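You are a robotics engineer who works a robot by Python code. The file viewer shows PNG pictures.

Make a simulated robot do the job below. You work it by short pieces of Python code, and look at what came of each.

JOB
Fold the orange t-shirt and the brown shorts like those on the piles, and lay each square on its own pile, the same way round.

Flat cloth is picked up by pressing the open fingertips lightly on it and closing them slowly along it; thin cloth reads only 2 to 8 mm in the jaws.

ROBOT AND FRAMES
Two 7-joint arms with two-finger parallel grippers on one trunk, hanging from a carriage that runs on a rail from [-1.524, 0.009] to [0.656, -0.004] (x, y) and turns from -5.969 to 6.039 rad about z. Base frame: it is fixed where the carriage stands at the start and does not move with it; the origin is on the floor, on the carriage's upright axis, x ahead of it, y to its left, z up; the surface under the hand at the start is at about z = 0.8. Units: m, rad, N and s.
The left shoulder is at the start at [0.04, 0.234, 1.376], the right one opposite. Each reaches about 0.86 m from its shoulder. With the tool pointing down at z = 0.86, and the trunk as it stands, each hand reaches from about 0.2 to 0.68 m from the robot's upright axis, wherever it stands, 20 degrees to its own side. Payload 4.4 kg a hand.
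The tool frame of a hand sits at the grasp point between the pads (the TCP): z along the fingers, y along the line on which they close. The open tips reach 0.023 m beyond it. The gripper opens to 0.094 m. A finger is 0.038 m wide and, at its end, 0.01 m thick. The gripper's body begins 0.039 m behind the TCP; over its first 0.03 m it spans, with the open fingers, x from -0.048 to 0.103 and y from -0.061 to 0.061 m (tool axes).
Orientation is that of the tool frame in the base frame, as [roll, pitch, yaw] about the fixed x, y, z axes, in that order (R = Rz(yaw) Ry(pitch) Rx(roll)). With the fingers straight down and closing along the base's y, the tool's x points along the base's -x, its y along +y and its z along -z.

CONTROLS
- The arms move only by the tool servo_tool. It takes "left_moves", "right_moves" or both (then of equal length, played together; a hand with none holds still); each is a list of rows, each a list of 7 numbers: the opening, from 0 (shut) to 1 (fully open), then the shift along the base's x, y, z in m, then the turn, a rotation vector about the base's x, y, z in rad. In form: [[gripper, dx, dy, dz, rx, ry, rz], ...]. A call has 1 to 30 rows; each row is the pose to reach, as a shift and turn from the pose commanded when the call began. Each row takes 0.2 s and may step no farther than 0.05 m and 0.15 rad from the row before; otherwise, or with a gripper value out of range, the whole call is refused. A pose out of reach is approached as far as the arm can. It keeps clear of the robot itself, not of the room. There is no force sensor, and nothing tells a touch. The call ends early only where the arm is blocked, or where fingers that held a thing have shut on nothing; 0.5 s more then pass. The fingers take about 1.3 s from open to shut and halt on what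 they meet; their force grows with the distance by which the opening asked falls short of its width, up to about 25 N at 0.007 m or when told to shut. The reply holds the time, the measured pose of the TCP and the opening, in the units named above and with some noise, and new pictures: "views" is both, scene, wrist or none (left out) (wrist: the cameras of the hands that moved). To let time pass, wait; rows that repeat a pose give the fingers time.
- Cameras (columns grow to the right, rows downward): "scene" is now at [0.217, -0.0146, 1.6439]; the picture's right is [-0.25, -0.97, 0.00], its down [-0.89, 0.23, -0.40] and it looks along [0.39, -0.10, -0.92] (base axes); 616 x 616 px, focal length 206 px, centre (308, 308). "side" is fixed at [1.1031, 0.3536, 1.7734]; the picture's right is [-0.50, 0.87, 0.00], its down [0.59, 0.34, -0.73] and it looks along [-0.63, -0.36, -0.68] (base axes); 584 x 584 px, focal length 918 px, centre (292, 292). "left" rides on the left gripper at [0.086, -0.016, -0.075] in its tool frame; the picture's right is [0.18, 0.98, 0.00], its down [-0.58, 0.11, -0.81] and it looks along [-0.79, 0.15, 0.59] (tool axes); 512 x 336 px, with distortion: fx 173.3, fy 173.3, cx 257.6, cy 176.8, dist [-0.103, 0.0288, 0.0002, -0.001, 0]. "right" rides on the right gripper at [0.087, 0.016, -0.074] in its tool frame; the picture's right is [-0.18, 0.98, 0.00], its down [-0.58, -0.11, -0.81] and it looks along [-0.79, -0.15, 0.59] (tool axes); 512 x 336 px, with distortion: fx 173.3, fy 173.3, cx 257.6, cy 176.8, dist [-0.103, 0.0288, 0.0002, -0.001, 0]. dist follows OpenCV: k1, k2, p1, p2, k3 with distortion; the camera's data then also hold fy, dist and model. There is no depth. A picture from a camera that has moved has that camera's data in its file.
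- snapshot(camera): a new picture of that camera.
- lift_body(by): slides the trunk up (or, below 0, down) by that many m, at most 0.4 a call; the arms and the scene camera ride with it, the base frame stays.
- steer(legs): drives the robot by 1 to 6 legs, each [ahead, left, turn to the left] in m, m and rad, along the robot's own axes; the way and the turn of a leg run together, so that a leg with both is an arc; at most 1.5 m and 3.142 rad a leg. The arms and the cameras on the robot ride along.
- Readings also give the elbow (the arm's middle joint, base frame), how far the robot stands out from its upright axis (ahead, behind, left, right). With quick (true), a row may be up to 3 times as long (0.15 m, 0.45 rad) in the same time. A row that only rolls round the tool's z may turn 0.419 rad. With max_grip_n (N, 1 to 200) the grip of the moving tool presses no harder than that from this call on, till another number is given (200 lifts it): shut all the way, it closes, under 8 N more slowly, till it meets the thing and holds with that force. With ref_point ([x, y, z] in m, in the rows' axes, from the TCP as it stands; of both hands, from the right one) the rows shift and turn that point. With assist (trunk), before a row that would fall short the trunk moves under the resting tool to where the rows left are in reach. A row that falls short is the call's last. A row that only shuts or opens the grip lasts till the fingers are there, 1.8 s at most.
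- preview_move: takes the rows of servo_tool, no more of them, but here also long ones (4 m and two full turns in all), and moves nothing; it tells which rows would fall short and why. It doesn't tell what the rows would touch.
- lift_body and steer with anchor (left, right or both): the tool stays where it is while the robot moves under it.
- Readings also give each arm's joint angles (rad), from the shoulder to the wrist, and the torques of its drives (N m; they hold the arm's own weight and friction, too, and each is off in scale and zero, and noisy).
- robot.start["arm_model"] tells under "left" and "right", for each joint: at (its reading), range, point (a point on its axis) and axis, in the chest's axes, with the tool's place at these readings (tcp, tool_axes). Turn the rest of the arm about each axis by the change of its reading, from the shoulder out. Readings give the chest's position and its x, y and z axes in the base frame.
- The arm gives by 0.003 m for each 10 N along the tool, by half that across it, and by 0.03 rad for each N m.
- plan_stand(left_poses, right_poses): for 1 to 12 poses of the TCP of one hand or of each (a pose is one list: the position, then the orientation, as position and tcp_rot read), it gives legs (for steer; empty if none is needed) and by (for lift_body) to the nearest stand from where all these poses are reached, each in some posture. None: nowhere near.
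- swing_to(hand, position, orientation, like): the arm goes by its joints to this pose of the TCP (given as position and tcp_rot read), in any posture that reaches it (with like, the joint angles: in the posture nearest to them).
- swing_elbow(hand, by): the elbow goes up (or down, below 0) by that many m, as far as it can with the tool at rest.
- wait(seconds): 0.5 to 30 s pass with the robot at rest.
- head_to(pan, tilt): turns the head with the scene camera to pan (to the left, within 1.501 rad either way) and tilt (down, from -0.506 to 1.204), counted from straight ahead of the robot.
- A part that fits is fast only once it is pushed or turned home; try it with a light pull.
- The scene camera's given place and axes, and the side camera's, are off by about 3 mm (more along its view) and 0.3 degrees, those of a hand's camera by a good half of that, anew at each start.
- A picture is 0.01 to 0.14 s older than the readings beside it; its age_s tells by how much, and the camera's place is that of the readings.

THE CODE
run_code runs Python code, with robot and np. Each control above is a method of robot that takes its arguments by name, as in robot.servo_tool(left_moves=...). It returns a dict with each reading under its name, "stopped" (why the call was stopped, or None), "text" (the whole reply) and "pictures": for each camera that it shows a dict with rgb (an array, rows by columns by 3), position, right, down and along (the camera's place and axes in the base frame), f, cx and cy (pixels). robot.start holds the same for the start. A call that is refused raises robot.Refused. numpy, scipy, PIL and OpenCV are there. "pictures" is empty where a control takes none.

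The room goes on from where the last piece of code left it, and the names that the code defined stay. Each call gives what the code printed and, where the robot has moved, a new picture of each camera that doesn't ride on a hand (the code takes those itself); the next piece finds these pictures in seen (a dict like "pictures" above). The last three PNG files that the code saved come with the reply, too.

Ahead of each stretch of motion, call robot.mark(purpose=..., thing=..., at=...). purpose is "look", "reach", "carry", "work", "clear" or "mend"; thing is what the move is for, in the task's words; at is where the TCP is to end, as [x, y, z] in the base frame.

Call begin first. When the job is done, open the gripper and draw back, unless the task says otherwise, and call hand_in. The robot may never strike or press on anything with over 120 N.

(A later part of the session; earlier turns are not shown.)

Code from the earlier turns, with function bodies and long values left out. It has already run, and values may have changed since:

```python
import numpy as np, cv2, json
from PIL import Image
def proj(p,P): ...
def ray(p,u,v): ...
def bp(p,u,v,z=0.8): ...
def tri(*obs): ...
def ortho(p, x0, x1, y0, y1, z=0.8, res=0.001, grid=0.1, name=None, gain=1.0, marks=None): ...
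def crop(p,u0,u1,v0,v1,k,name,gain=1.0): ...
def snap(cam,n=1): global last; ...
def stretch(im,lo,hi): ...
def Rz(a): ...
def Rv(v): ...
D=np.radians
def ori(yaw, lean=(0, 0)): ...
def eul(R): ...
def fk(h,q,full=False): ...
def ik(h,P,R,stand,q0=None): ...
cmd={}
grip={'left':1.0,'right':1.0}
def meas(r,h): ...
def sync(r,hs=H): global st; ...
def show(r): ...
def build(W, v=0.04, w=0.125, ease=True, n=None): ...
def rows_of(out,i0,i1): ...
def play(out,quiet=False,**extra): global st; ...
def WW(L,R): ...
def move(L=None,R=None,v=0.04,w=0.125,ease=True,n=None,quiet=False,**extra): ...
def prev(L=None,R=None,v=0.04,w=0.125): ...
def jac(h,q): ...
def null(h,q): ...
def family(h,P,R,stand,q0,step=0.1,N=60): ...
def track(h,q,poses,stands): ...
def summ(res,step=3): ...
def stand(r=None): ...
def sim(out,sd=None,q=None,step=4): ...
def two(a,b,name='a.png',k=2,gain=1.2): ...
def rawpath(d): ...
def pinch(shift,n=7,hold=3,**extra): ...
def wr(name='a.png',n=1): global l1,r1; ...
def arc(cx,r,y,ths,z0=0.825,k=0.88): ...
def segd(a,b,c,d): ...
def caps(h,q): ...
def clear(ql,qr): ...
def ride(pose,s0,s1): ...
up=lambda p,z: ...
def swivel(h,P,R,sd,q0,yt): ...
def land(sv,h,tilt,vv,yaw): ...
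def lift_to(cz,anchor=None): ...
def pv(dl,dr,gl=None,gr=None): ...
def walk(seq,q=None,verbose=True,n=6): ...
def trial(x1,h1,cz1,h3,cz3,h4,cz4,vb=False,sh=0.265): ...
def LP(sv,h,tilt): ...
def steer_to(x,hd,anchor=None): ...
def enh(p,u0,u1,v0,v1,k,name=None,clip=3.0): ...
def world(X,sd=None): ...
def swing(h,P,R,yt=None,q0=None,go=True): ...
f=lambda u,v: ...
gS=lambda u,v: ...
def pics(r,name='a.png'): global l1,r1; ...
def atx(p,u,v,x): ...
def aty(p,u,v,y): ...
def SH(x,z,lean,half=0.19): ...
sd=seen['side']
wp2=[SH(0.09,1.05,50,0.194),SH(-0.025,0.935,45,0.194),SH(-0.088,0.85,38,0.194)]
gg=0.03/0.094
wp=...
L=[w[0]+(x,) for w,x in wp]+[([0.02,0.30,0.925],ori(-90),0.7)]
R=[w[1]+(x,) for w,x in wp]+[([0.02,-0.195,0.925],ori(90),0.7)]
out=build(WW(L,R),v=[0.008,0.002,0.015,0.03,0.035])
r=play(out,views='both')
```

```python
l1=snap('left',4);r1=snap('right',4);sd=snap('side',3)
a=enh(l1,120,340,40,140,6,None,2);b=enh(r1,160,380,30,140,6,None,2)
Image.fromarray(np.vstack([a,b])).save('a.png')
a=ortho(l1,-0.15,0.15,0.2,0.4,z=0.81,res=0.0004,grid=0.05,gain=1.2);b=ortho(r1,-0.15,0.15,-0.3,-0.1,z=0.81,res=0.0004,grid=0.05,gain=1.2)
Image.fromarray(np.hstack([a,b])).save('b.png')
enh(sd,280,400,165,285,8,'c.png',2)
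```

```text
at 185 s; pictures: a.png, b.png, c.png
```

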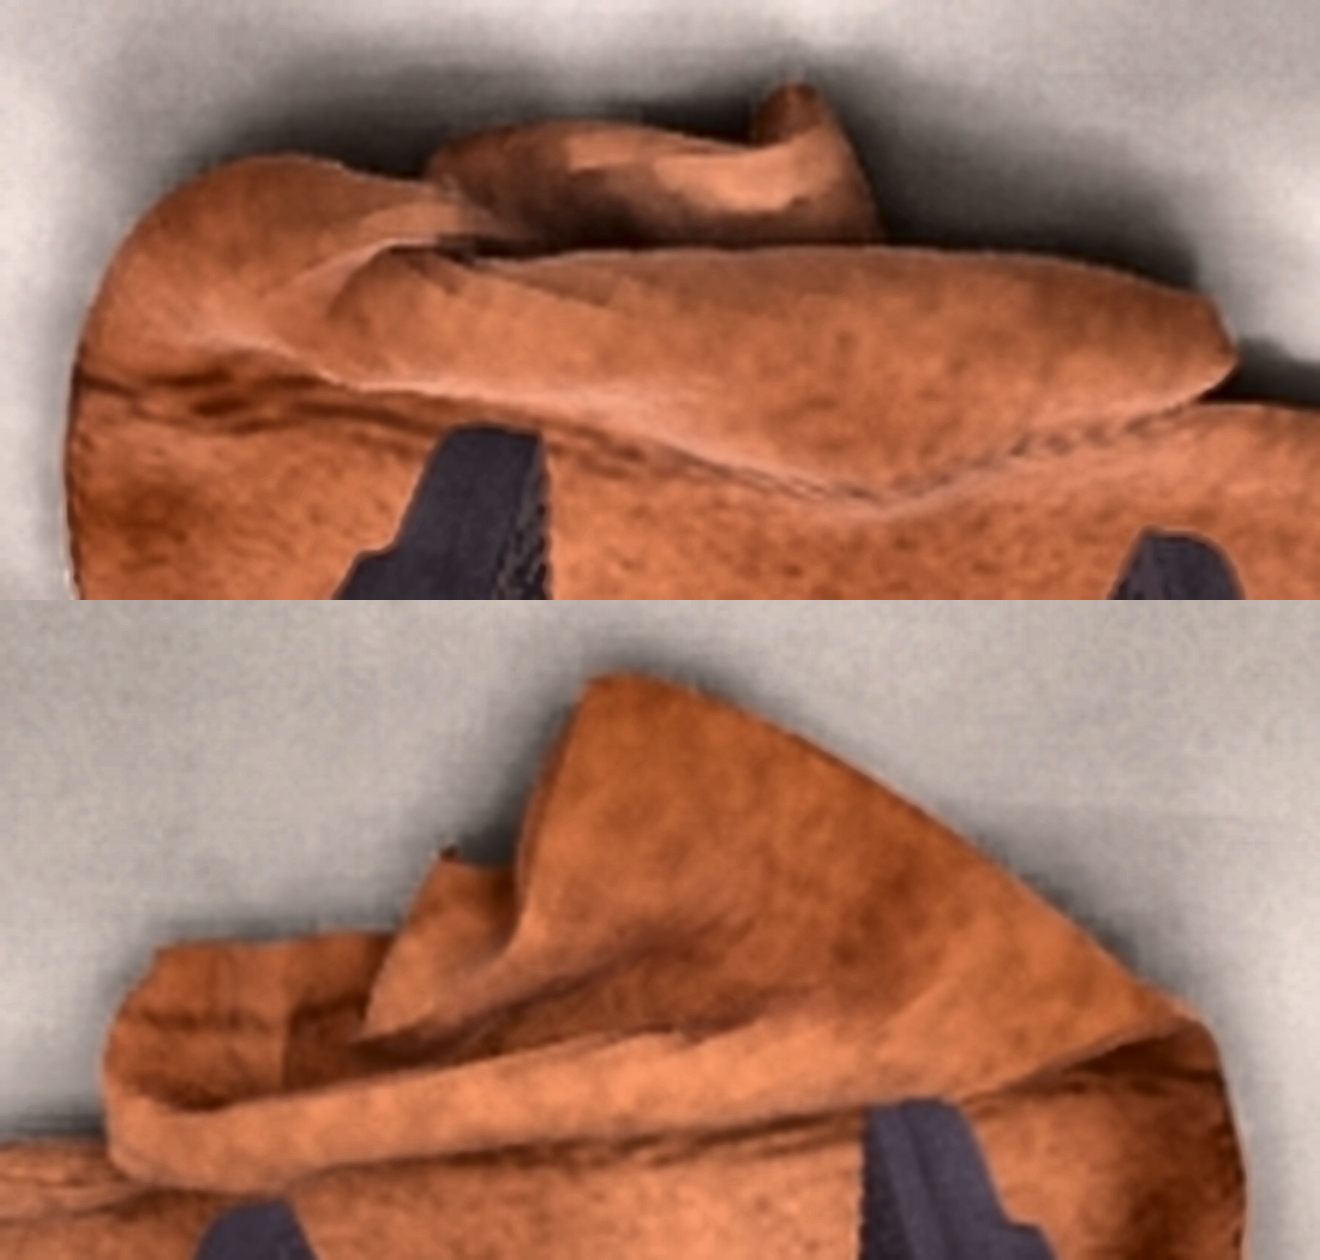

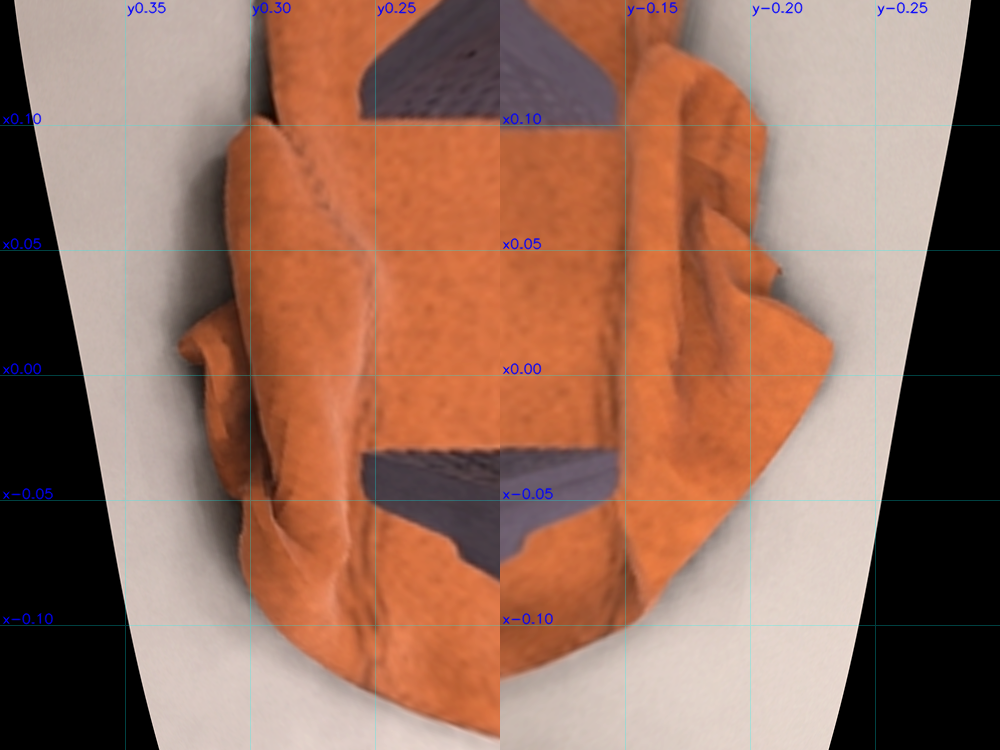

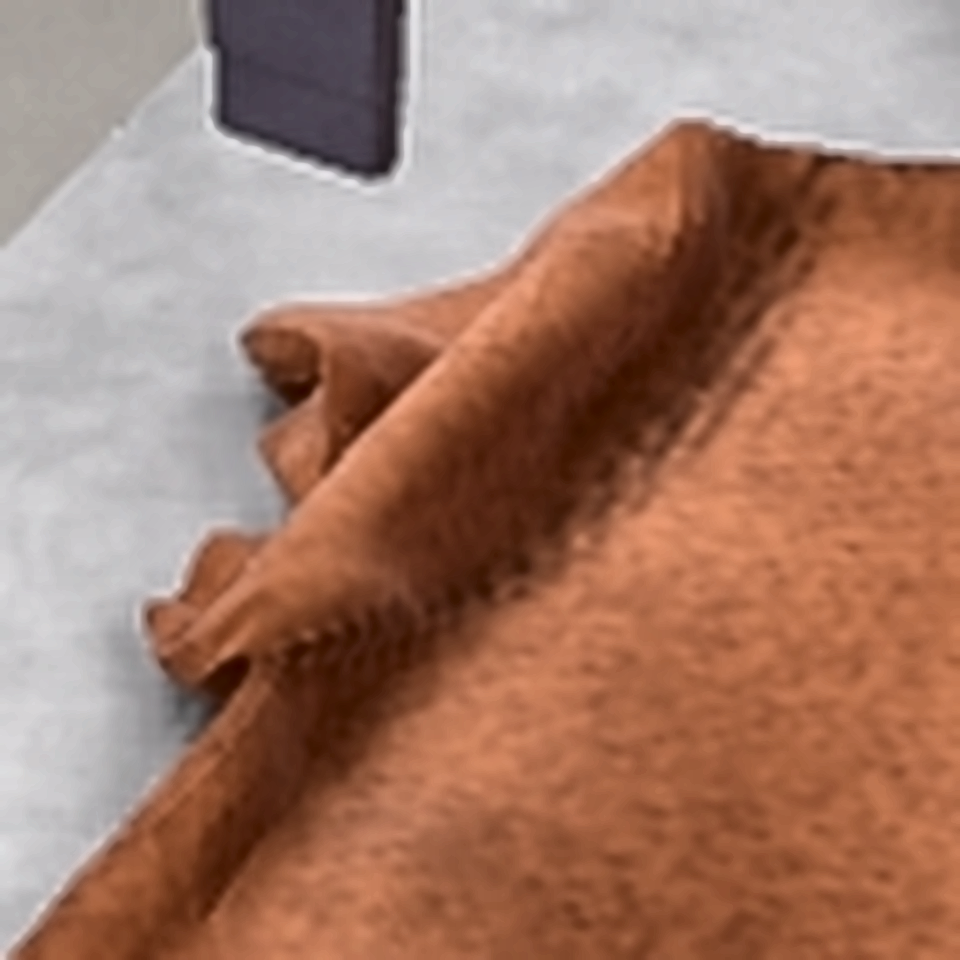

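```python
robot.mark(purpose='reach',thing='orange t-shirt',at=[0.0,0.333,0.824])
swing('left',[0.0,0.335,0.875],ori(-90),yt=0.30)
g=0.06/0.094
L=[([0.0,0.333,0.845],ori(-90),g),([0.0,0.333,0.8235],None,g)]
R=[([0.033,-0.212,0.86],ori(90),g),([0.033,-0.212,0.8235],None,g)]
out=build(WW(L,R),v=[0.028,0.012]);o=sim(out,step=0)
walk([((np.array(L[-1][0]),ori(-90)),(np.array(R[-1][0]),ori(90)),stand(),''),((np.array([0.0,0.40,0.84]),ori(-90,(0,25))),(np.array([0.04,-0.28,0.84]),ori(90,(0,-25))),stand(),'pull')],o)
r=play(out,views='wrist');pics(r);print(r['left_elbow'],r['stands out'])
```

```text
swing left q [-0.42  0.16  0.19  1.69  0.23 -1.31 -1.64] err 0.0 elbow [-0.31  0.31  1.15] min z 0.875 max elbow y 0.383 max hand y 0.335 clear [0.349 0.201]
t 185.9 stopped None base [-0.2541, 0.0012, -0.101] chest z 1.5002
  left [8.000e-04 3.354e-01 8.750e-01] err mm [0. 0. 0.] rot err [0. 0. 0.] w 0.0643 q [-0.421, 0.147, 0.202, 1.695, 0.225, -1.311, -1.655] tau [-0.06, 4.86, -0.54, 6.66, -0.14, -0.2, 0.14]
  right [ 0.0212 -0.1945  0.9245] err mm [ 1.2  0.5 -0.5] rot err [ 0.002 -0.004 -0.   ] w 0.0643 q [0.888, 0.609, -2.042, 1.784, 0.679, -0.988, -0.068] tau [12.84, 4.47, 5.39, 4.47, 0.27, 0.02, 0.28]
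elbows [-0.304, 0.304, 1.15] [-0.017, -0.452, 1.285]
left N 7 max err 0.0003 max elbow y 0.302 min elbow z 1.143 
   qmin [-0.41  0.14  0.18  1.49  0.21 -1.29 -1.68] 
   qmax [-0.36  0.15  0.2   1.67  0.22 -1.16 -1.66]
right N 7 max err 0.0001 max elbow y -0.408 min elbow z 1.24 
   qmin [ 0.76  0.48 -2.06  1.37  0.69 -0.95 -0.19] 
   qmax [ 0.87  0.6  -2.05  1.73  0.73 -0.75 -0.09]
pull err 0.0 elbow y 0.3 clear [0.349 0.204] q6 1.17 q2 0.14 
     L [-0.36  0.15  0.17  1.49 -0.26 -1.17 -1.47] [-0.29  0.3   1.14] R [ 0.81  0.45 -2.14  1.36  0.69 -1.14 -0.11] [-0.01 -0.4   1.25]
rows 7 wall 17.7
t 187.6 stopped None base [-0.2541, 0.0012, -0.101] chest z 1.5
  left [-6.000e-04  3.327e-01  8.232e-01] err mm [-0.6 -0.3 -0.3] rot err [-0.002  0.002  0.   ] w 0.0603 q [-0.363, 0.147, 0.173, 1.491, 0.216, -1.161, -1.665] tau [0.43, 5.57, 0.55, 5.92, -0.03, 0.03, 0.1]
  right [ 0.0339 -0.2117  0.8256] err mm [0.9 0.3 2.1] rot err [ 0.005  0.004 -0.   ] w 0.0605 q [0.768, 0.482, -2.065, 1.379, 0.738, -0.744, -0.201] tau [12.08, 4.24, 3.46, 1.84, 0.14, 0.17, 0.32]
[-0.285, 0.3, 1.144] [0.36, 0.13, 0.47, 0.47]
at 188 s; pictures: scene, side, a.png
```

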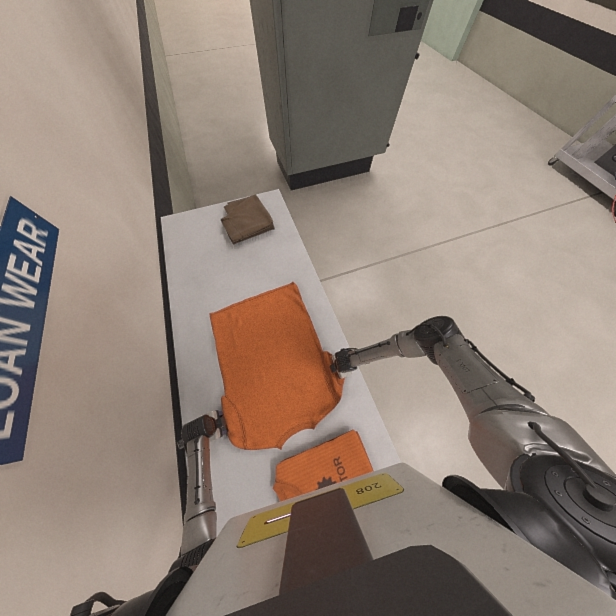

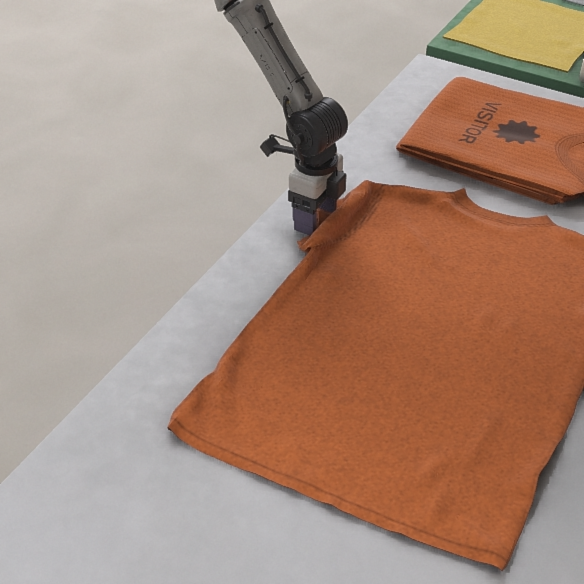

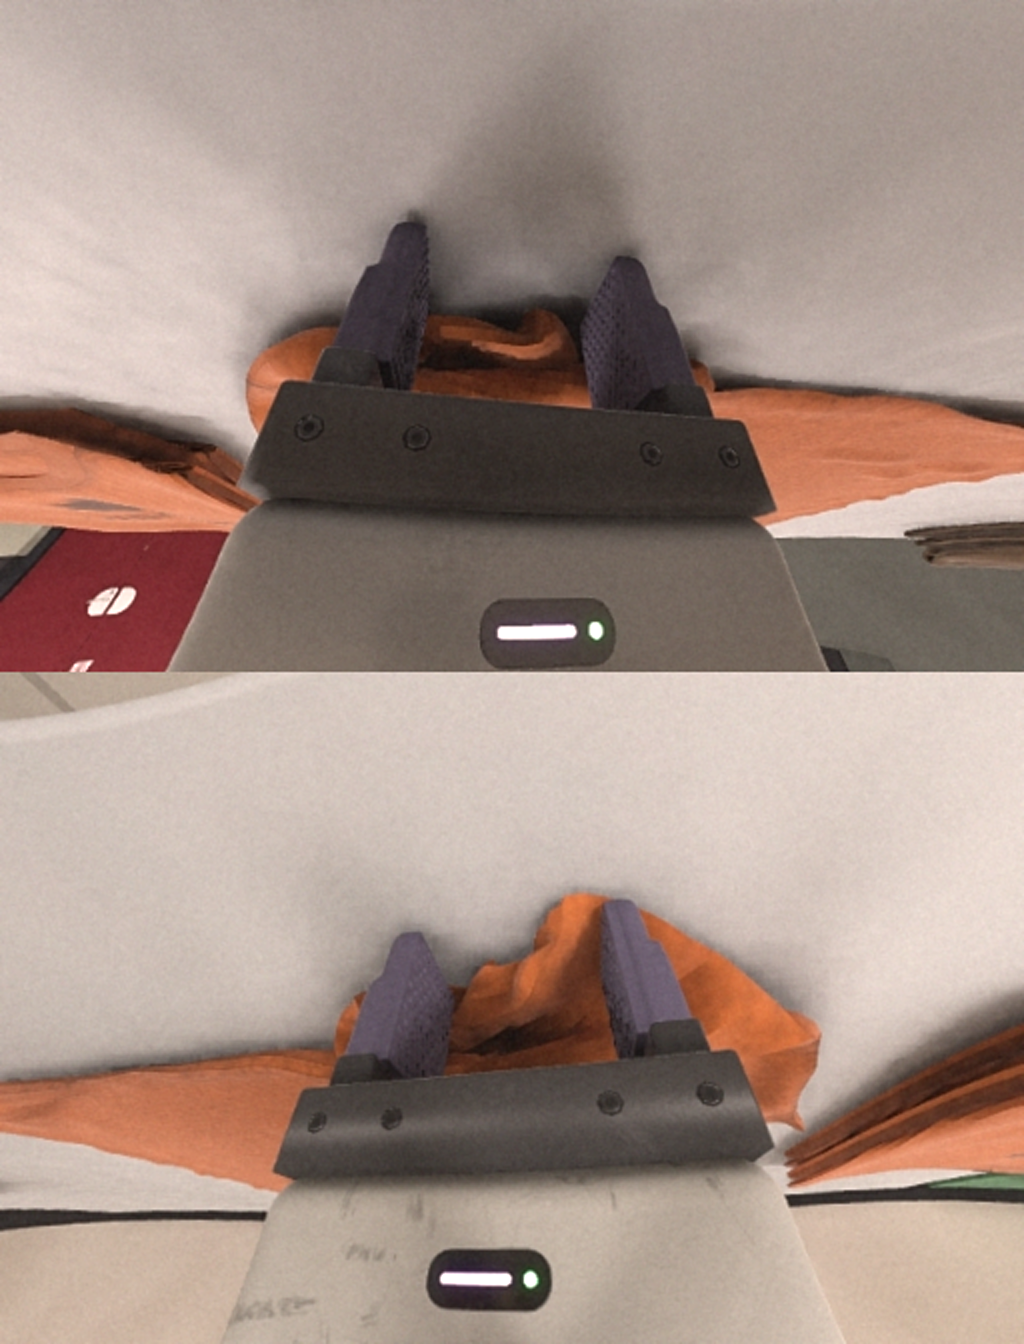

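```python
robot.mark(purpose='work',thing='orange t-shirt',at=[0.0,0.395,0.84])
d={}
for h,sft in (('left',np.array([0.002,-0.008,-0.0005])),('right',np.array([-0.004,0,0.0005]))):
    P,R=cmd[h];g0=grip[h]
    d[h]=[(P+sft*min(1,i/3),R,g0*(1-i/6)) for i in range(1,7)]+[(P+sft,R,0.0)]*3
r=play(rawpath(d),views='wrist');pics(r,'b.png')
L=[([0.002,0.355,0.845],ori(-90,(0,12))),([0.005,0.392,0.845],ori(-90,(0,25)))]
R=[([0.032,-0.24,0.847],ori(90,(0,-12))),([0.035,-0.275,0.845],ori(90,(0,-25)))]
r=move(L,R,v=0.015,views='wrist');pics(r);print(r['left_elbow'],r['stands out'])
```

```text
rows 9 wall 179.1
t 195.7 stopped None base [-0.2541, 0.0012, -0.101] chest z 1.4999
  left [0.0014 0.3246 0.823 ] err mm [-0.6 -0.4 -0. ] rot err [ 0.002 -0.     0.   ] w 0.003 q [-0.36, 0.134, 0.161, 1.496, 0.195, -1.162, -1.651] tau [-0.17, 4.4, -0.1, 6.07, -0.09, -0.06, 0.08]
  right [ 0.0299 -0.2112  0.8255] err mm [0.9 0.8 1.5] rot err [ 0.009  0.004 -0.002] w 0.0062 q [0.763, 0.487, -2.061, 1.388, 0.728, -0.744, -0.192] tau [12.23, 5.26, 3.83, 1.92, 0.08, -0.11, 0.31]
rows 7 wall 51.6
t 197.6 stopped None base [-0.2541, 0.0012, -0.101] chest z 1.5
  left [0.0045 0.392  0.8452] err mm [-0.5  0.   0.2] rot err [ 0.004  0.001 -0.001] w 0.0029 q [-0.363, 0.15, 0.141, 1.518, -0.269, -1.199, -1.447] tau [0.64, 5.37, 0.44, 6.26, -0.43, -0.14, 0.06]
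  right [ 0.0354 -0.2745  0.8445] err mm [ 0.4  0.5 -0.5] rot err [0.    0.001 0.001] w 0.0062 q [0.808, 0.459, -2.124, 1.391, 0.679, -1.169, -0.106] tau [14.17, 5.58, 4.45, 2.95, 0.21, -0.66, 0.25]
[-0.284, 0.301, 1.143] [0.37, 0.13, 0.49, 0.46]
at 198 s; pictures: scene, side, b.png, a.png
```

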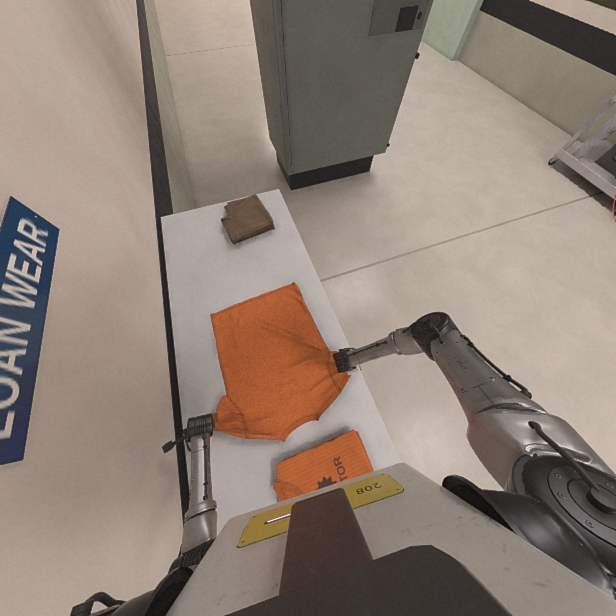

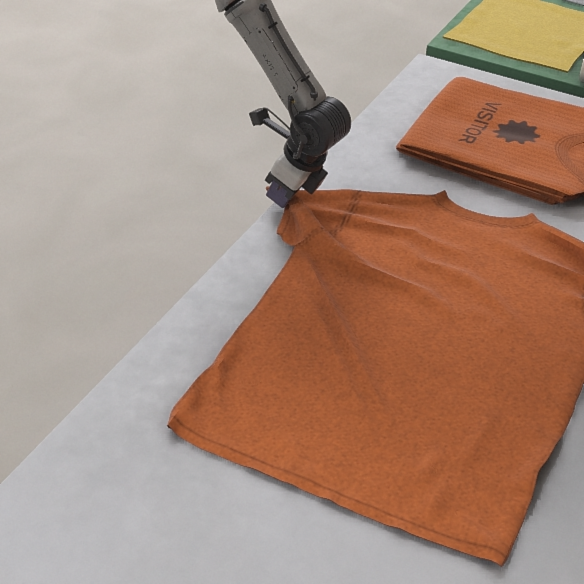

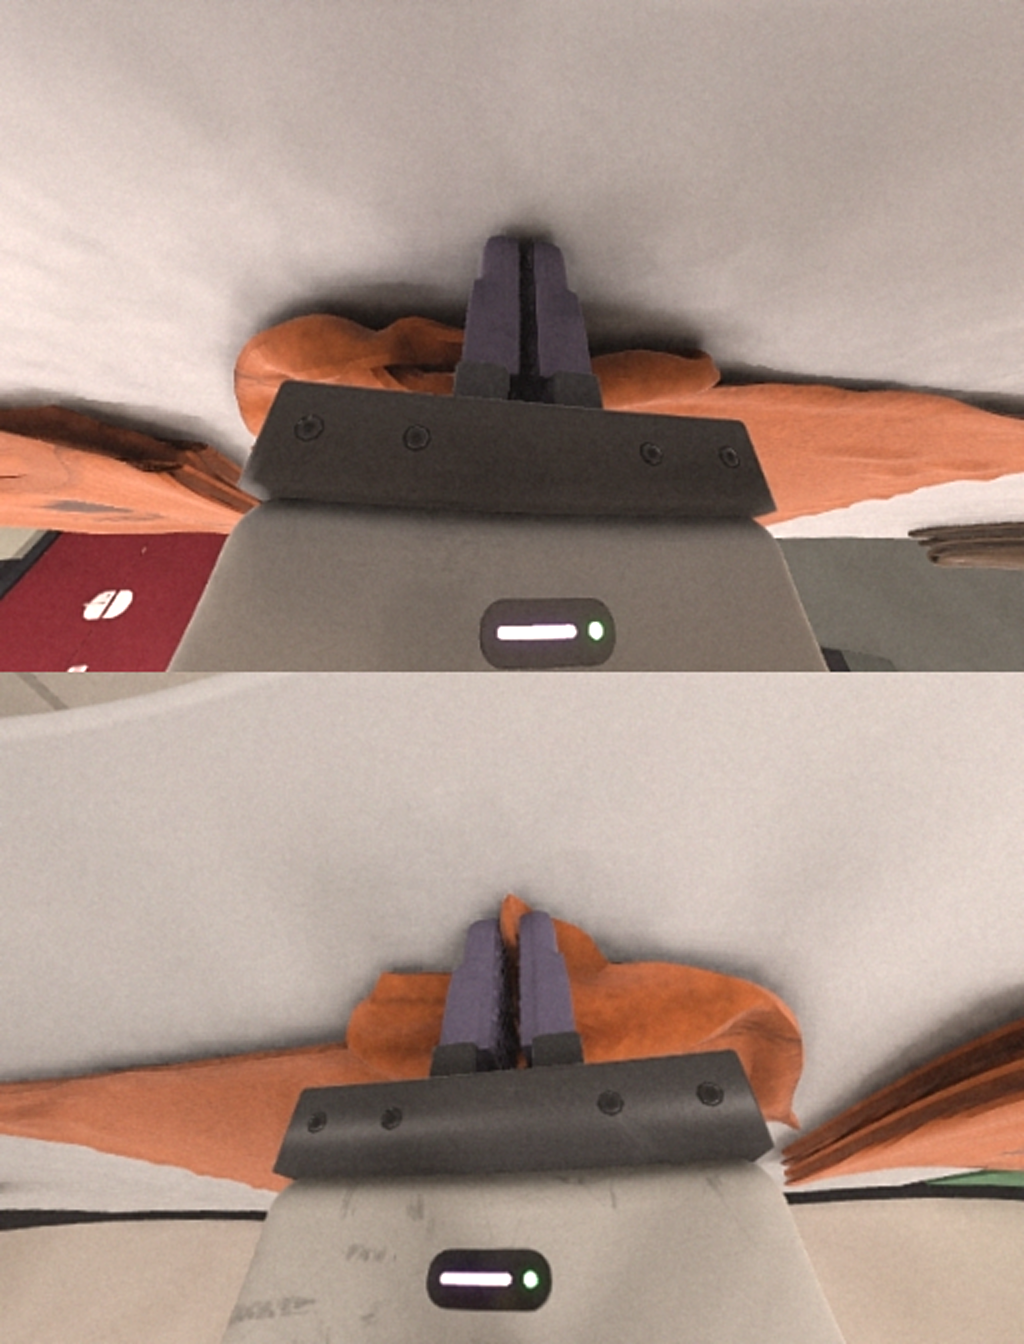

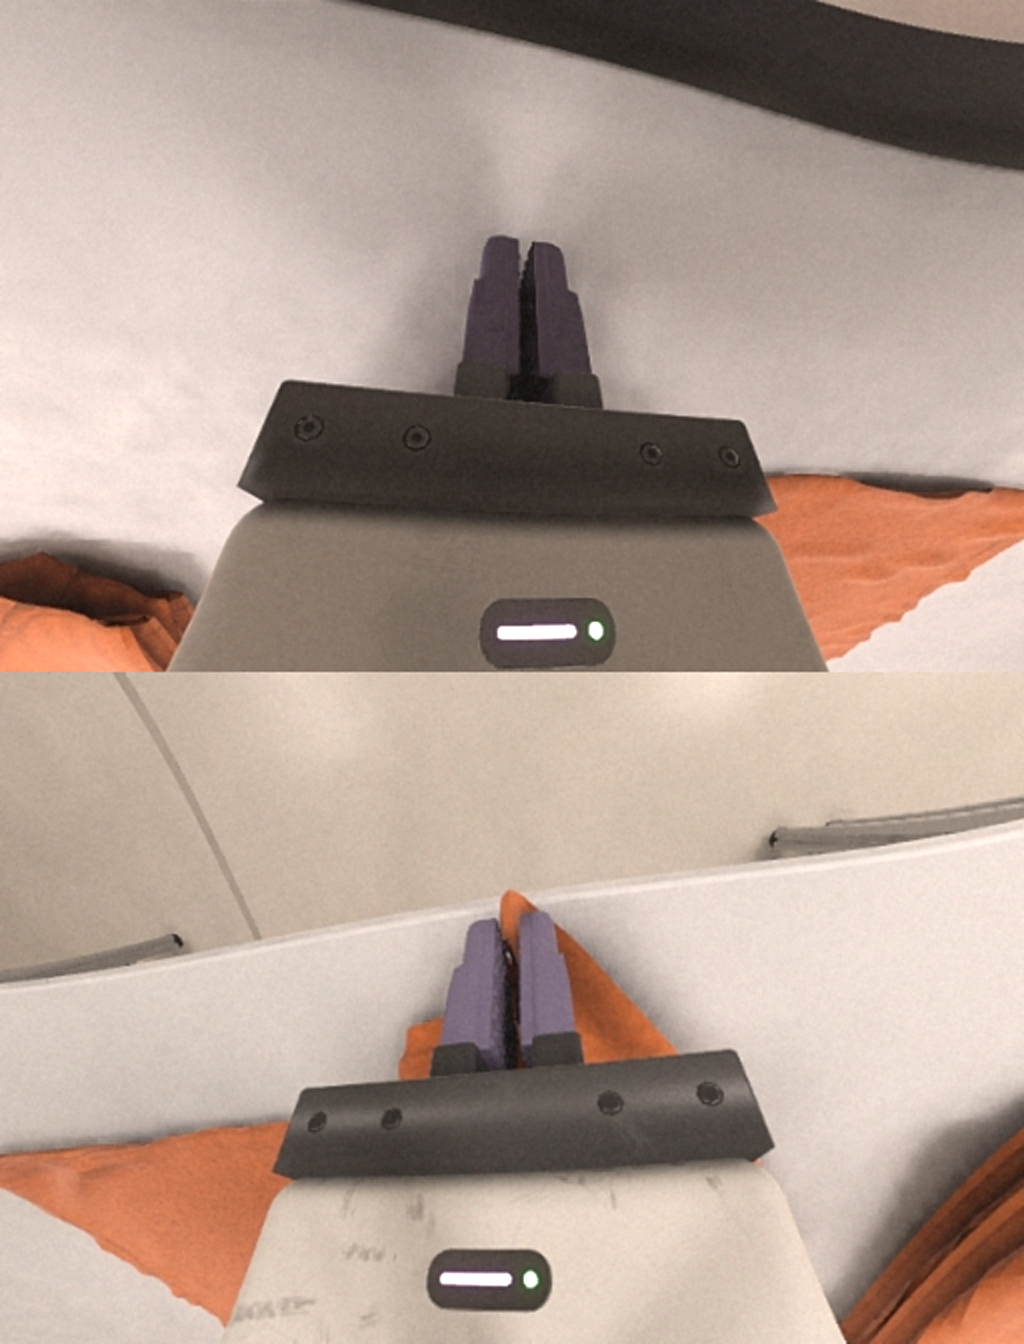

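```python
ortho(seen['scene'],-0.25,0.6,-0.35,0.5,z=0.805,res=0.0008,name='b.png',gain=1.2)
ortho(seen['side'],-0.25,0.6,-0.35,0.5,z=0.805,res=0.0008,name='a.png',gain=1.3)
```

```text
at 198 s; pictures: b.png, a.png
```

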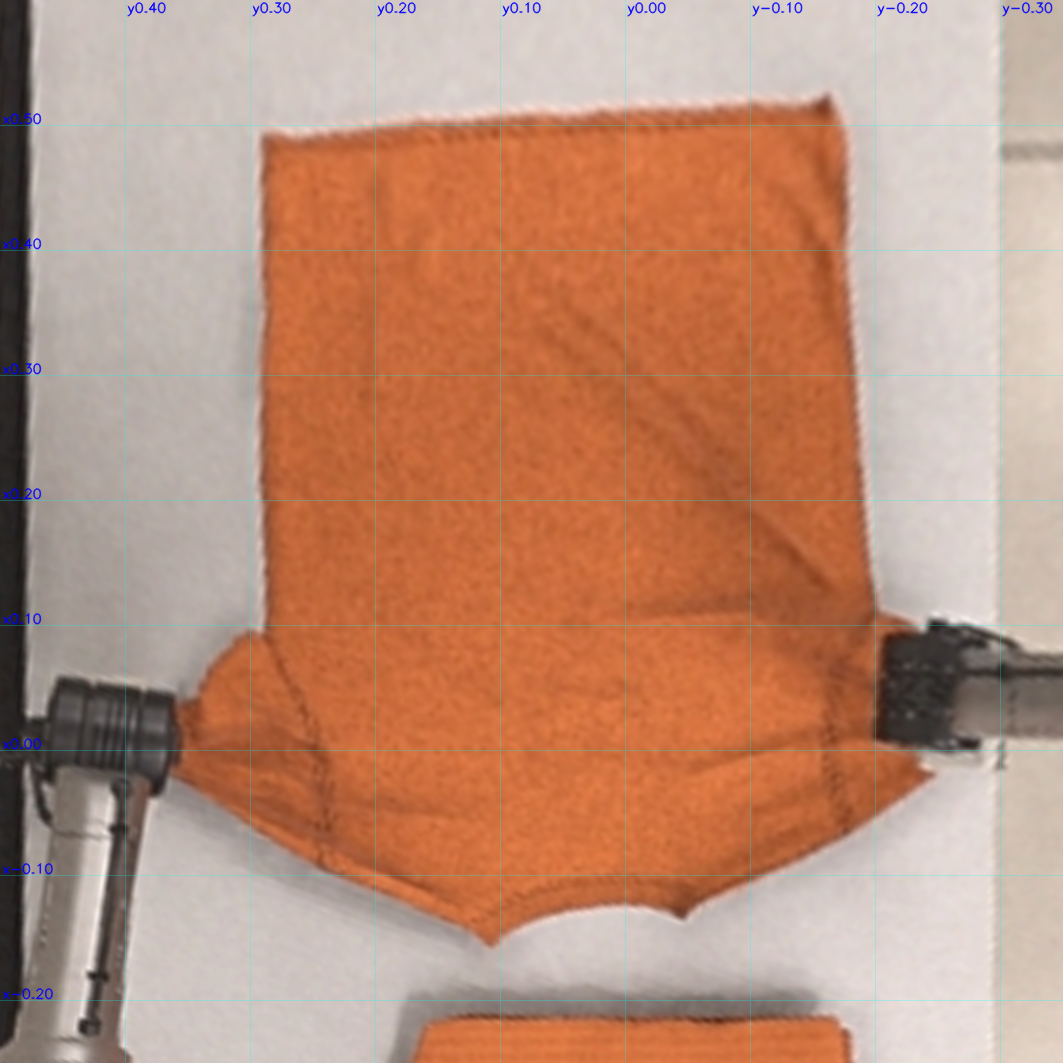

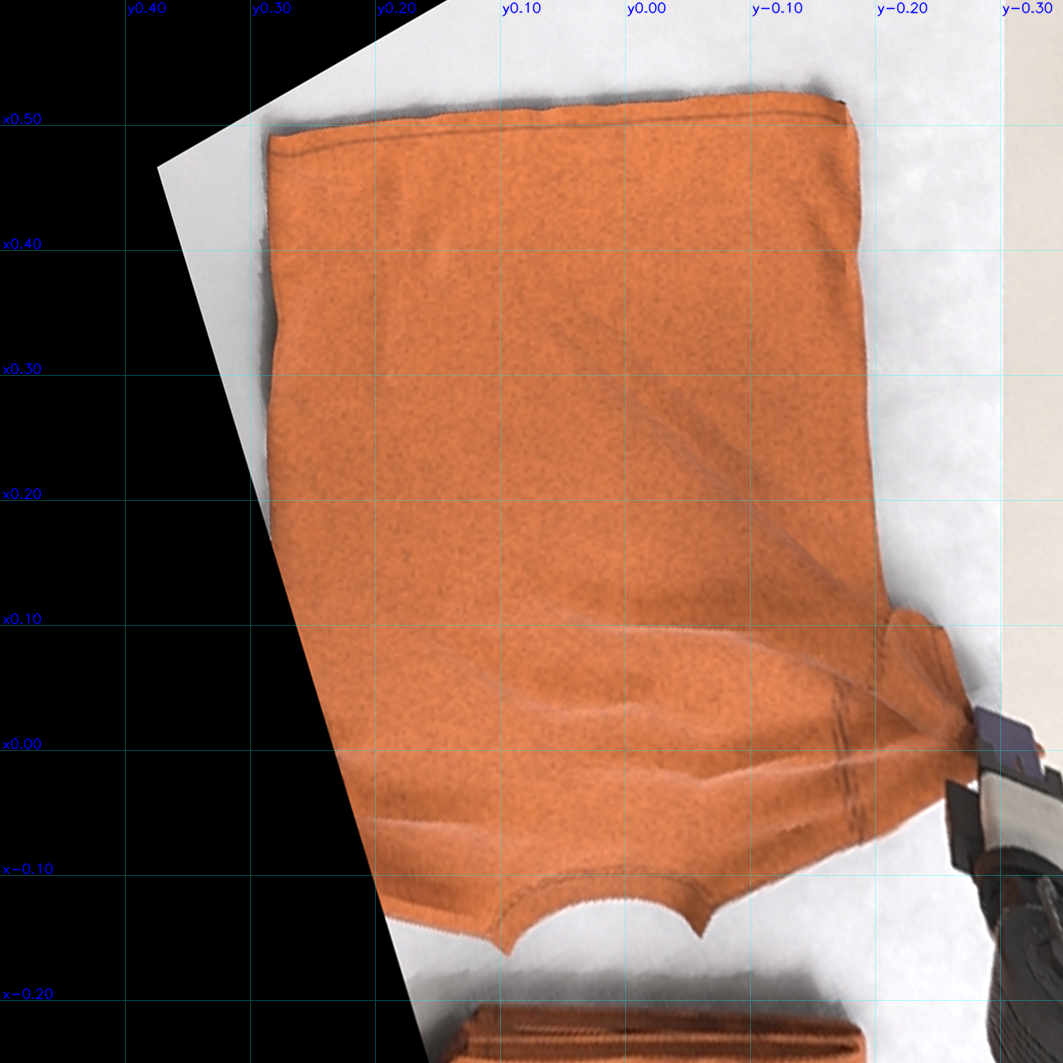

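```python
robot.mark(purpose='clear',thing='orange t-shirt',at=[0.0,0.30,0.95])
gg=0.04/0.094
L=[([-0.006,0.388,0.834],ori(-90,(0,20)),0),([-0.006,0.388,0.836],None,gg),([-0.006,0.375,0.885],ori(-90,(0,16)),gg),([-0.01,0.25,0.95],ori(-60,(0,0)),gg)]
R=[([0.022,-0.268,0.834],ori(90,(0,-20)),0),([0.022,-0.268,0.836],None,gg),([0.022,-0.262,0.885],ori(90,(0,-16)),gg),([0.03,-0.24,0.95],ori(60,(0,0)),gg)]
out=build(WW(L,R),v=[0.007,0.002,0.025,0.04]);sim(out,step=0)
r=play(out,views='both');pics(r);print(r['left_elbow'],r['stands out'])
ortho(r['pictures']['scene'],-0.25,0.6,-0.35,0.5,z=0.805,res=0.0008,name='b.png',gain=1.2)
```

```text
left N 14 max err 0.0003 max elbow y 0.308 min elbow z 1.143 
   qmin [-0.45 -0.16  0.14  1.5  -0.25 -1.54 -1.55] 
   qmax [-0.36  0.16  0.26  2.02 -0.   -1.16 -1.23]
right N 14 max err 0.0002 max elbow y -0.404 min elbow z 1.243 
   qmin [ 0.78  0.46 -2.12  1.39  0.65 -1.16 -0.1 ] 
   qmax [ 0.87  0.76 -1.9   1.85  0.71 -1.03  0.29]
rows 14 wall 69.4
t 201.5 stopped None base [-0.2541, 0.0012, -0.101] chest z 1.5001
  left [-0.0105  0.2495  0.9501] err mm [-0.5 -0.5  0.1] rot err [0.005 0.001 0.002] w 0.0399 q [-0.452, -0.173, 0.25, 2.019, -0.047, -1.539, -1.239] tau [-0.37, -1.02, -1.82, 6.91, -0.08, 0.02, 0.08]
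  right [ 0.0305 -0.2397  0.9496] err mm [ 0.5  0.3 -0.4] rot err [ 0.001 -0.005  0.001] w 0.0401 q [0.857, 0.761, -1.915, 1.854, 0.71, -1.021, 0.295] tau [12.49, 6.16, 5.48, 4.78, 0.18, -0.14, 0.36]
[-0.329, 0.188, 1.154] [0.36, 0.17, 0.36, 0.55]
at 202 s; pictures: scene, side, a.png, b.png
```

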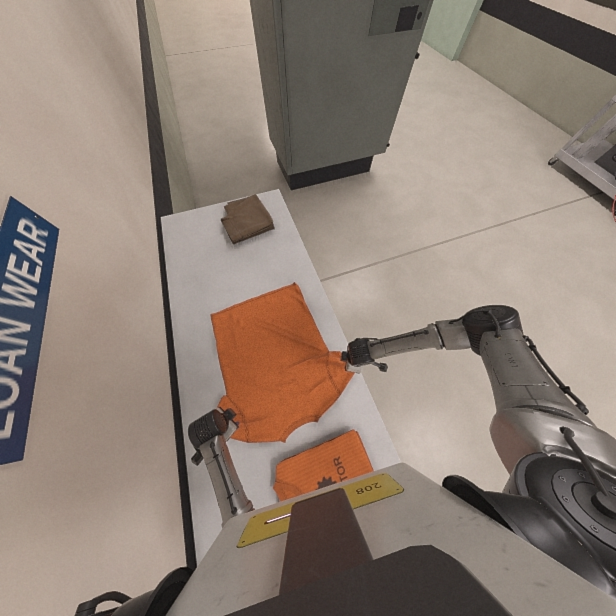

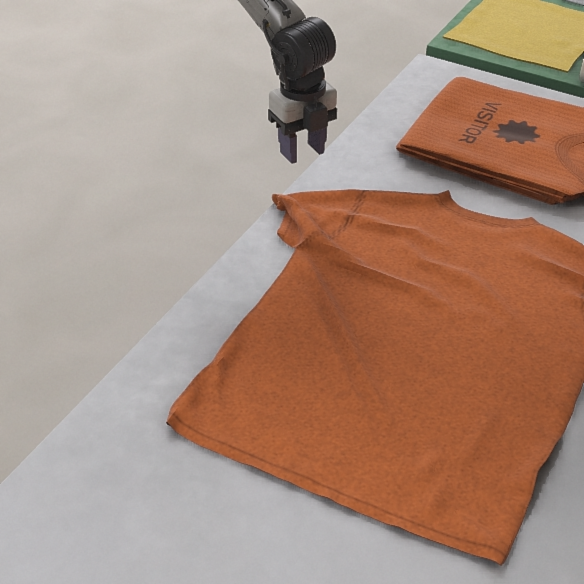

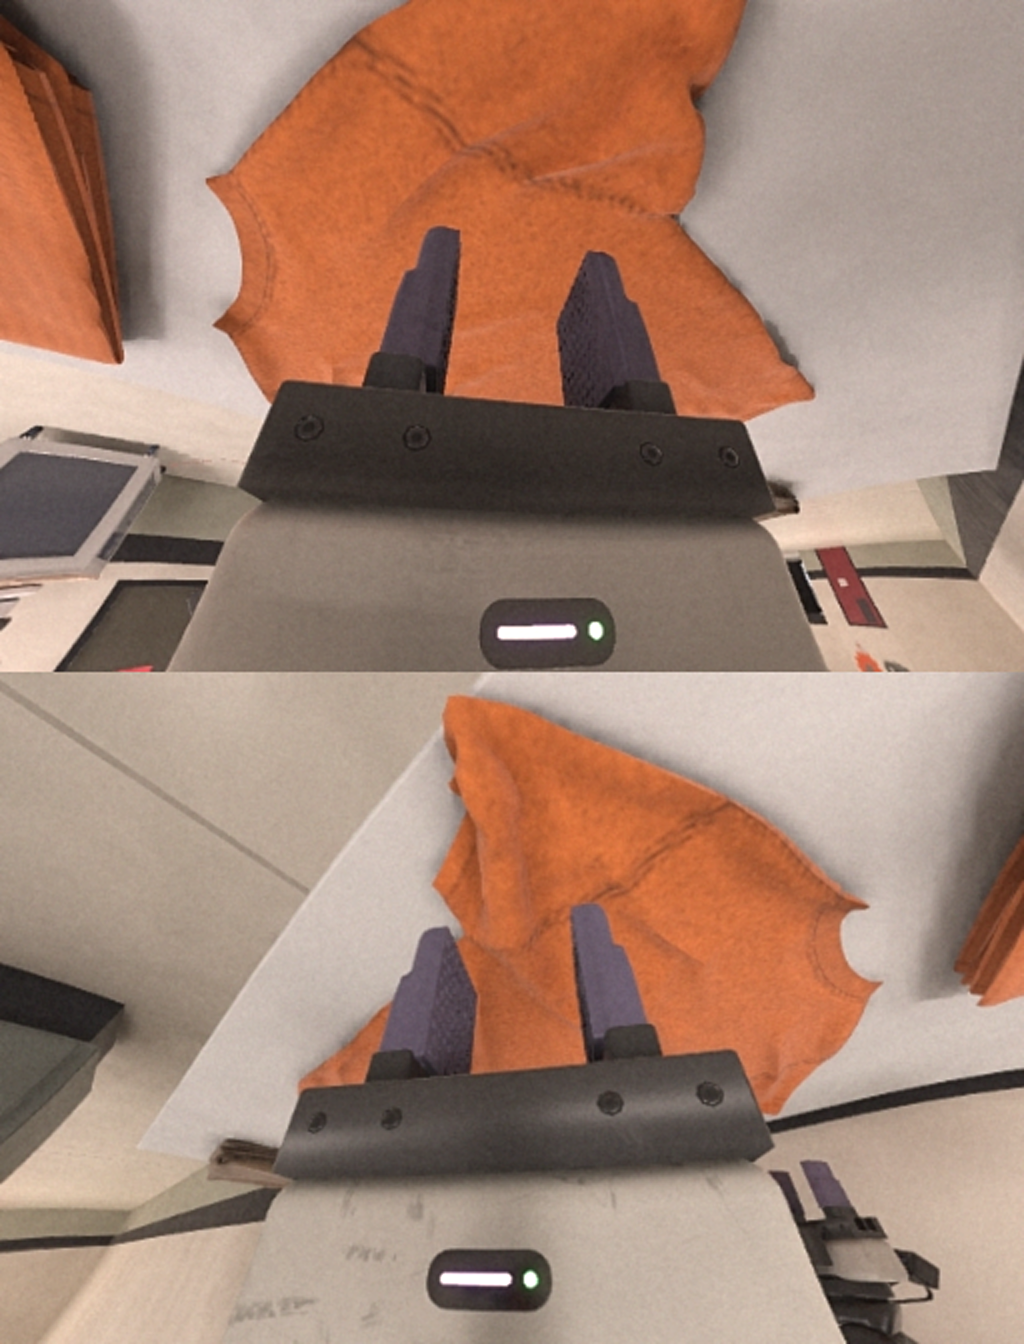

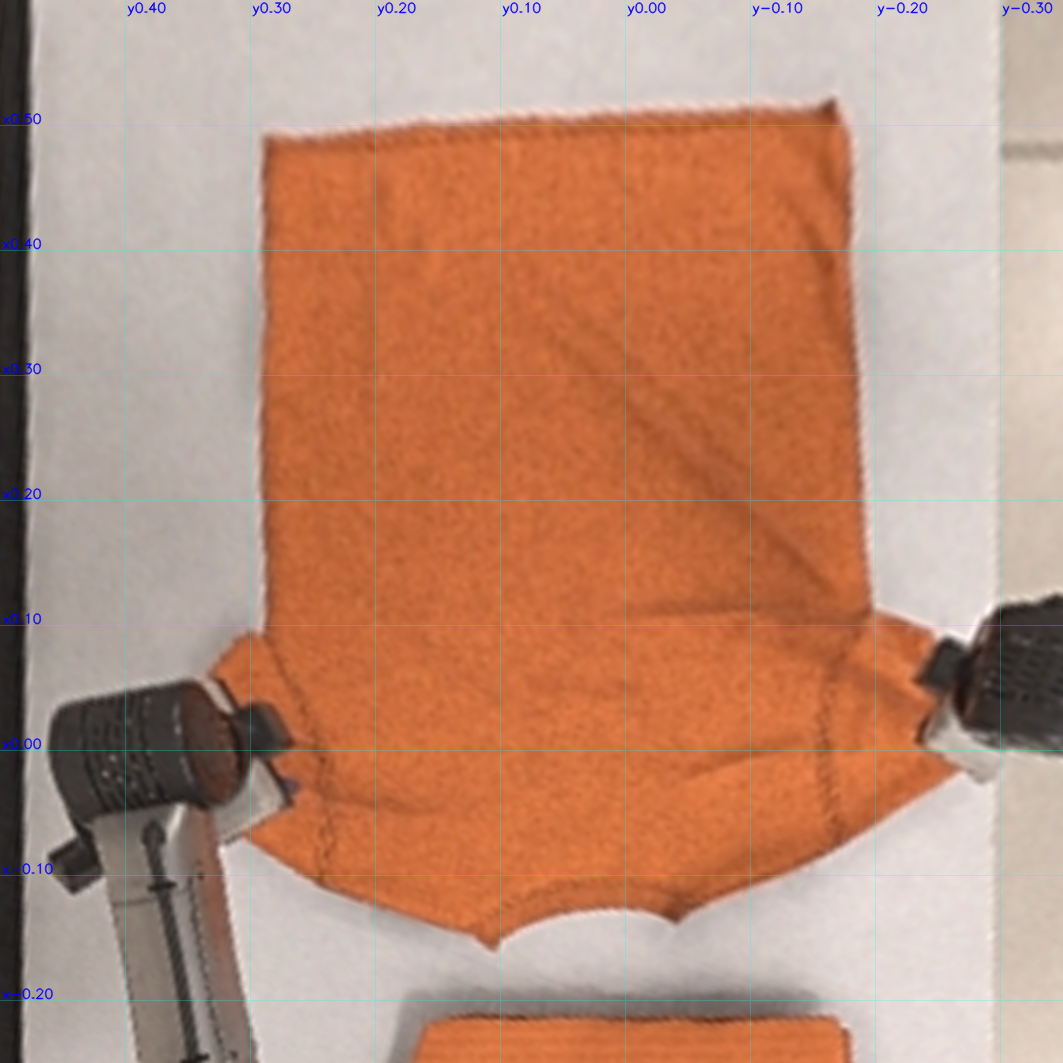

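```python
def PO(x,y,z,yaw,ly=0,lx=0): return (np.array([x,y,z]),ori(yaw,(lx,ly)))
s0=stand()
for cz in (1.50,1.44):
    s1=(0.25,D(90),cz);print('=====',cz)
    a=(ride(cmd['left'],s0,s1),ride(cmd['right'],s0,s1));print(a[0][0],a[1][0])
    q,w=walk([(*a,s1,''),(PO(0.02,0.35,0.823,0),PO(0.47,0.27,0.823,180),s1,'grasp'),(PO(0.025,0.18,0.97,0,15),PO(0.475,0.195,0.89,180,15),s1,'top'),(PO(0.03,0.0,0.835,0,35),PO(0.478,0.115,0.835,180,35),s1,'end'),(PO(0.03,-0.06,0.9,0,20),PO(0.478,0.05,0.9,180,20),s1,'out'),
      (PO(0.05,-0.265,0.823,0),PO(0.495,-0.155,0.823,180),s1,'grasp2'),(PO(0.045,-0.09,0.97,0,-15),PO(0.49,-0.08,0.89,180,-15),s1,'top2'),(PO(0.04,0.075,0.84,0,-35),PO(0.485,0.0,0.835,180,-35),s1,'end2')],n=5)
```

```text
===== 1.5
[-0.02333816  0.21764893  0.9499    ] [0.46013158 0.30685099 0.9499    ]
grasp err 0.0 elbow y 0.25 clear [0.337 0.169] q6 1.49 q2 -0.13 
     L [-0.05 -0.01 -0.    1.27 -0.01 -1.23 -1.57] [0.02 0.05 1.12] R [ 0.72  0.58 -2.07  1.46  0.61 -0.73 -0.03] [0.67 0.25 1.24]
top err 0.0 elbow y 0.23 clear [0.33  0.148] q6 1.28 q2 -0.02 
     L [-0.71 -0.02 -0.02  2.16 -0.03 -1.19 -1.56] [ 0.02 -0.18  1.2 ] R [ 0.57  0.78 -2.01  1.87 -0.01 -1.04  0.32] [0.73 0.18 1.25]
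end err 0.0 elbow y 0.17 clear [0.33  0.145] q6 1.21 q2 -0.04 
     L [-0.95 -0.04  0.    1.53 -0.06  0.03 -1.54] [ 0.03 -0.25  1.26] R [ 0.26  0.67 -2.01  1.6  -0.65 -1.21  0.68] [0.7  0.11 1.2 ]
out err 0.0 elbow y 0.1 clear [0.338 0.149] q6 1.26 q2 -0.03 
     L [-1.12  0.29 -0.31  1.84 -0.67 -0.46 -0.64] [-0.08 -0.27  1.32] R [ 0.27  0.8  -2.06  1.94 -0.44 -1.26  0.51] [0.73 0.1  1.23]
grasp2 err 0.0 elbow y 0.09 clear [0.338 0.181] q6 1.22 q2 0.17 
     L [-1.08  0.17 -0.36  1.28 -0.88 -0.32 -0.39] [-0.04 -0.27  1.3 ] R [-0.01  0.64 -2.14  1.52 -0.4  -1.01  0.69] [0.69 0.02 1.18]
top2 err 0.0 elbow y 0.1 clear [0.326 0.174] q6 1.27 q2 0.32 
     L [-1.01  0.55 -0.55  2.17 -0.04 -1.27 -0.8 ] [-0.17 -0.22  1.3 ] R [ 0.29  0.77 -2.19  1.9   0.09 -0.99  0.38] [0.73 0.1  1.22]
end2 err 0.0 elbow y 0.2 clear [0.325 0.198] q6 1.6 q2 0.36 
     L [-0.36  0.36 -0.53  1.56  0.43 -1.6  -1.08] [-0.1  -0.06  1.16] R [ 0.57  0.58 -2.32  1.59  1.01 -0.68 -0.15] [0.67 0.2  1.21]
===== 1.44
[-0.02333816  0.21764893  0.8899    ] [0.46013158 0.30685099 0.8899    ]
grasp err 0.0 elbow y 0.25 clear [0.337 0.169] q6 1.53 q2 -0.13 
     L [-0.1  -0.01 -0.    1.52 -0.01 -1.42 -1.57] [0.02 0.03 1.06] R [ 0.81  0.69 -2.06  1.7   0.6  -0.86 -0.  ] [0.7  0.25 1.22]
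top err 0.0 elbow y 0.24 clear [0.33  0.127] q6 1.45 q2 -0.01 
     L [-0.74 -0.01 -0.03  2.36 -0.03 -1.36 -1.56] [ 0.02 -0.19  1.14] R [ 0.66  0.85 -2.05  2.08  0.03 -1.16  0.3 ] [0.75 0.19 1.22]
end err 0.0 elbow y 0.18 clear [0.33  0.134] q6 1.34 q2 -0.03 
     L [-1.09 -0.03 -0.01  1.78 -0.07 -0.08 -1.53] [ 0.03 -0.28  1.24] R [ 0.34  0.76 -2.09  1.85 -0.61 -1.34  0.61] [0.72 0.12 1.16]
out err 0.001 elbow y 0.12 clear [0.338 0.171] q6 1.39 q2 0.09 
     L [-1.12  0.57 -0.57  2.05 -0.8  -0.75 -0.31] [-0.17 -0.24  1.28] R [ 0.34  0.86 -2.14  2.15 -0.44 -1.39  0.48] [0.75 0.11 1.19]
grasp2 err 0.0 elbow y 0.1 clear [0.338 0.201] q6 1.36 q2 0.44 
     L [-1.1   0.44 -0.72  1.53 -0.86 -0.62 -0.11] [-0.12 -0.26  1.26] R [ 0.05  0.71 -2.23  1.76 -0.4  -1.17  0.68] [0.71 0.04 1.14]
top2 err 0.0 elbow y 0.11 clear [0.326 0.119] q6 1.39 q2 0.53 
     L [-0.99  0.72 -0.71  2.36 -0.06 -1.39 -0.6 ] [-0.22 -0.19  1.26] R [ 0.34  0.84 -2.25  2.11  0.06 -1.12  0.41] [0.75 0.11 1.18]
end2 err 0.0 elbow y 0.2 clear [0.325 0.148] q6 1.69 q2 0.5 
     L [-0.37  0.5  -0.62  1.8   0.55 -1.69 -0.91] [-0.15 -0.06  1.12] R [ 0.63  0.69 -2.31  1.84  0.9  -0.81 -0.04] [0.71 0.2  1.18]
at 202 s; pictures: none, as the robot has not moved
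```

```python
robot.mark(purpose='reach',thing='orange t-shirt',at=[0.02,0.35,0.90])
steer_to(0.25,90)
sc=snap('scene',2);ortho(sc,-0.55,0.6,-0.35,0.5,z=0.805,res=0.0009,name='b.png',gain=1.2)
wr('a.png')
q=swing('left',[0.015,0.335,0.91],ori(0),q0=[0.6,0.55,-1.7,1.6,0.6,-0.9,-0.1],go=False)
```

```text
t 206.7 stopped None base [0.2482, -0.0029, 1.57] chest z 1.4996
  left [-0.0236  0.2136  0.9501] err mm [0. 0. 0.] rot err [0. 0. 0.] w 0.0399 q [-0.461, -0.138, 0.222, 2.021, -0.024, -1.541, -1.201] tau [-0.81, -0.99, -1.4, 6.68, -0.1, -0.11, 0.12]
  right [0.4585 0.3062 0.9493] err mm [0. 0. 0.] rot err [0. 0. 0.] w 0.0401 q [0.857, 0.761, -1.915, 1.854, 0.71, -1.021, 0.295] tau [12.31, 6.77, 5.89, 4.6, 0.27, -0.02, 0.3]
elbows [0.06, -0.1, 1.153] [0.72, 0.252, 1.301]
swing left q [ 0.74  0.75 -1.77  1.66  0.76 -0.96 -0.32] err 0.0 elbow [-0.22  0.23  1.28] min z 0.91 max elbow y 0.235 max hand y 0.392 clear [0.152 0.159]
at 207 s; pictures: scene, side, b.png, a.png
```

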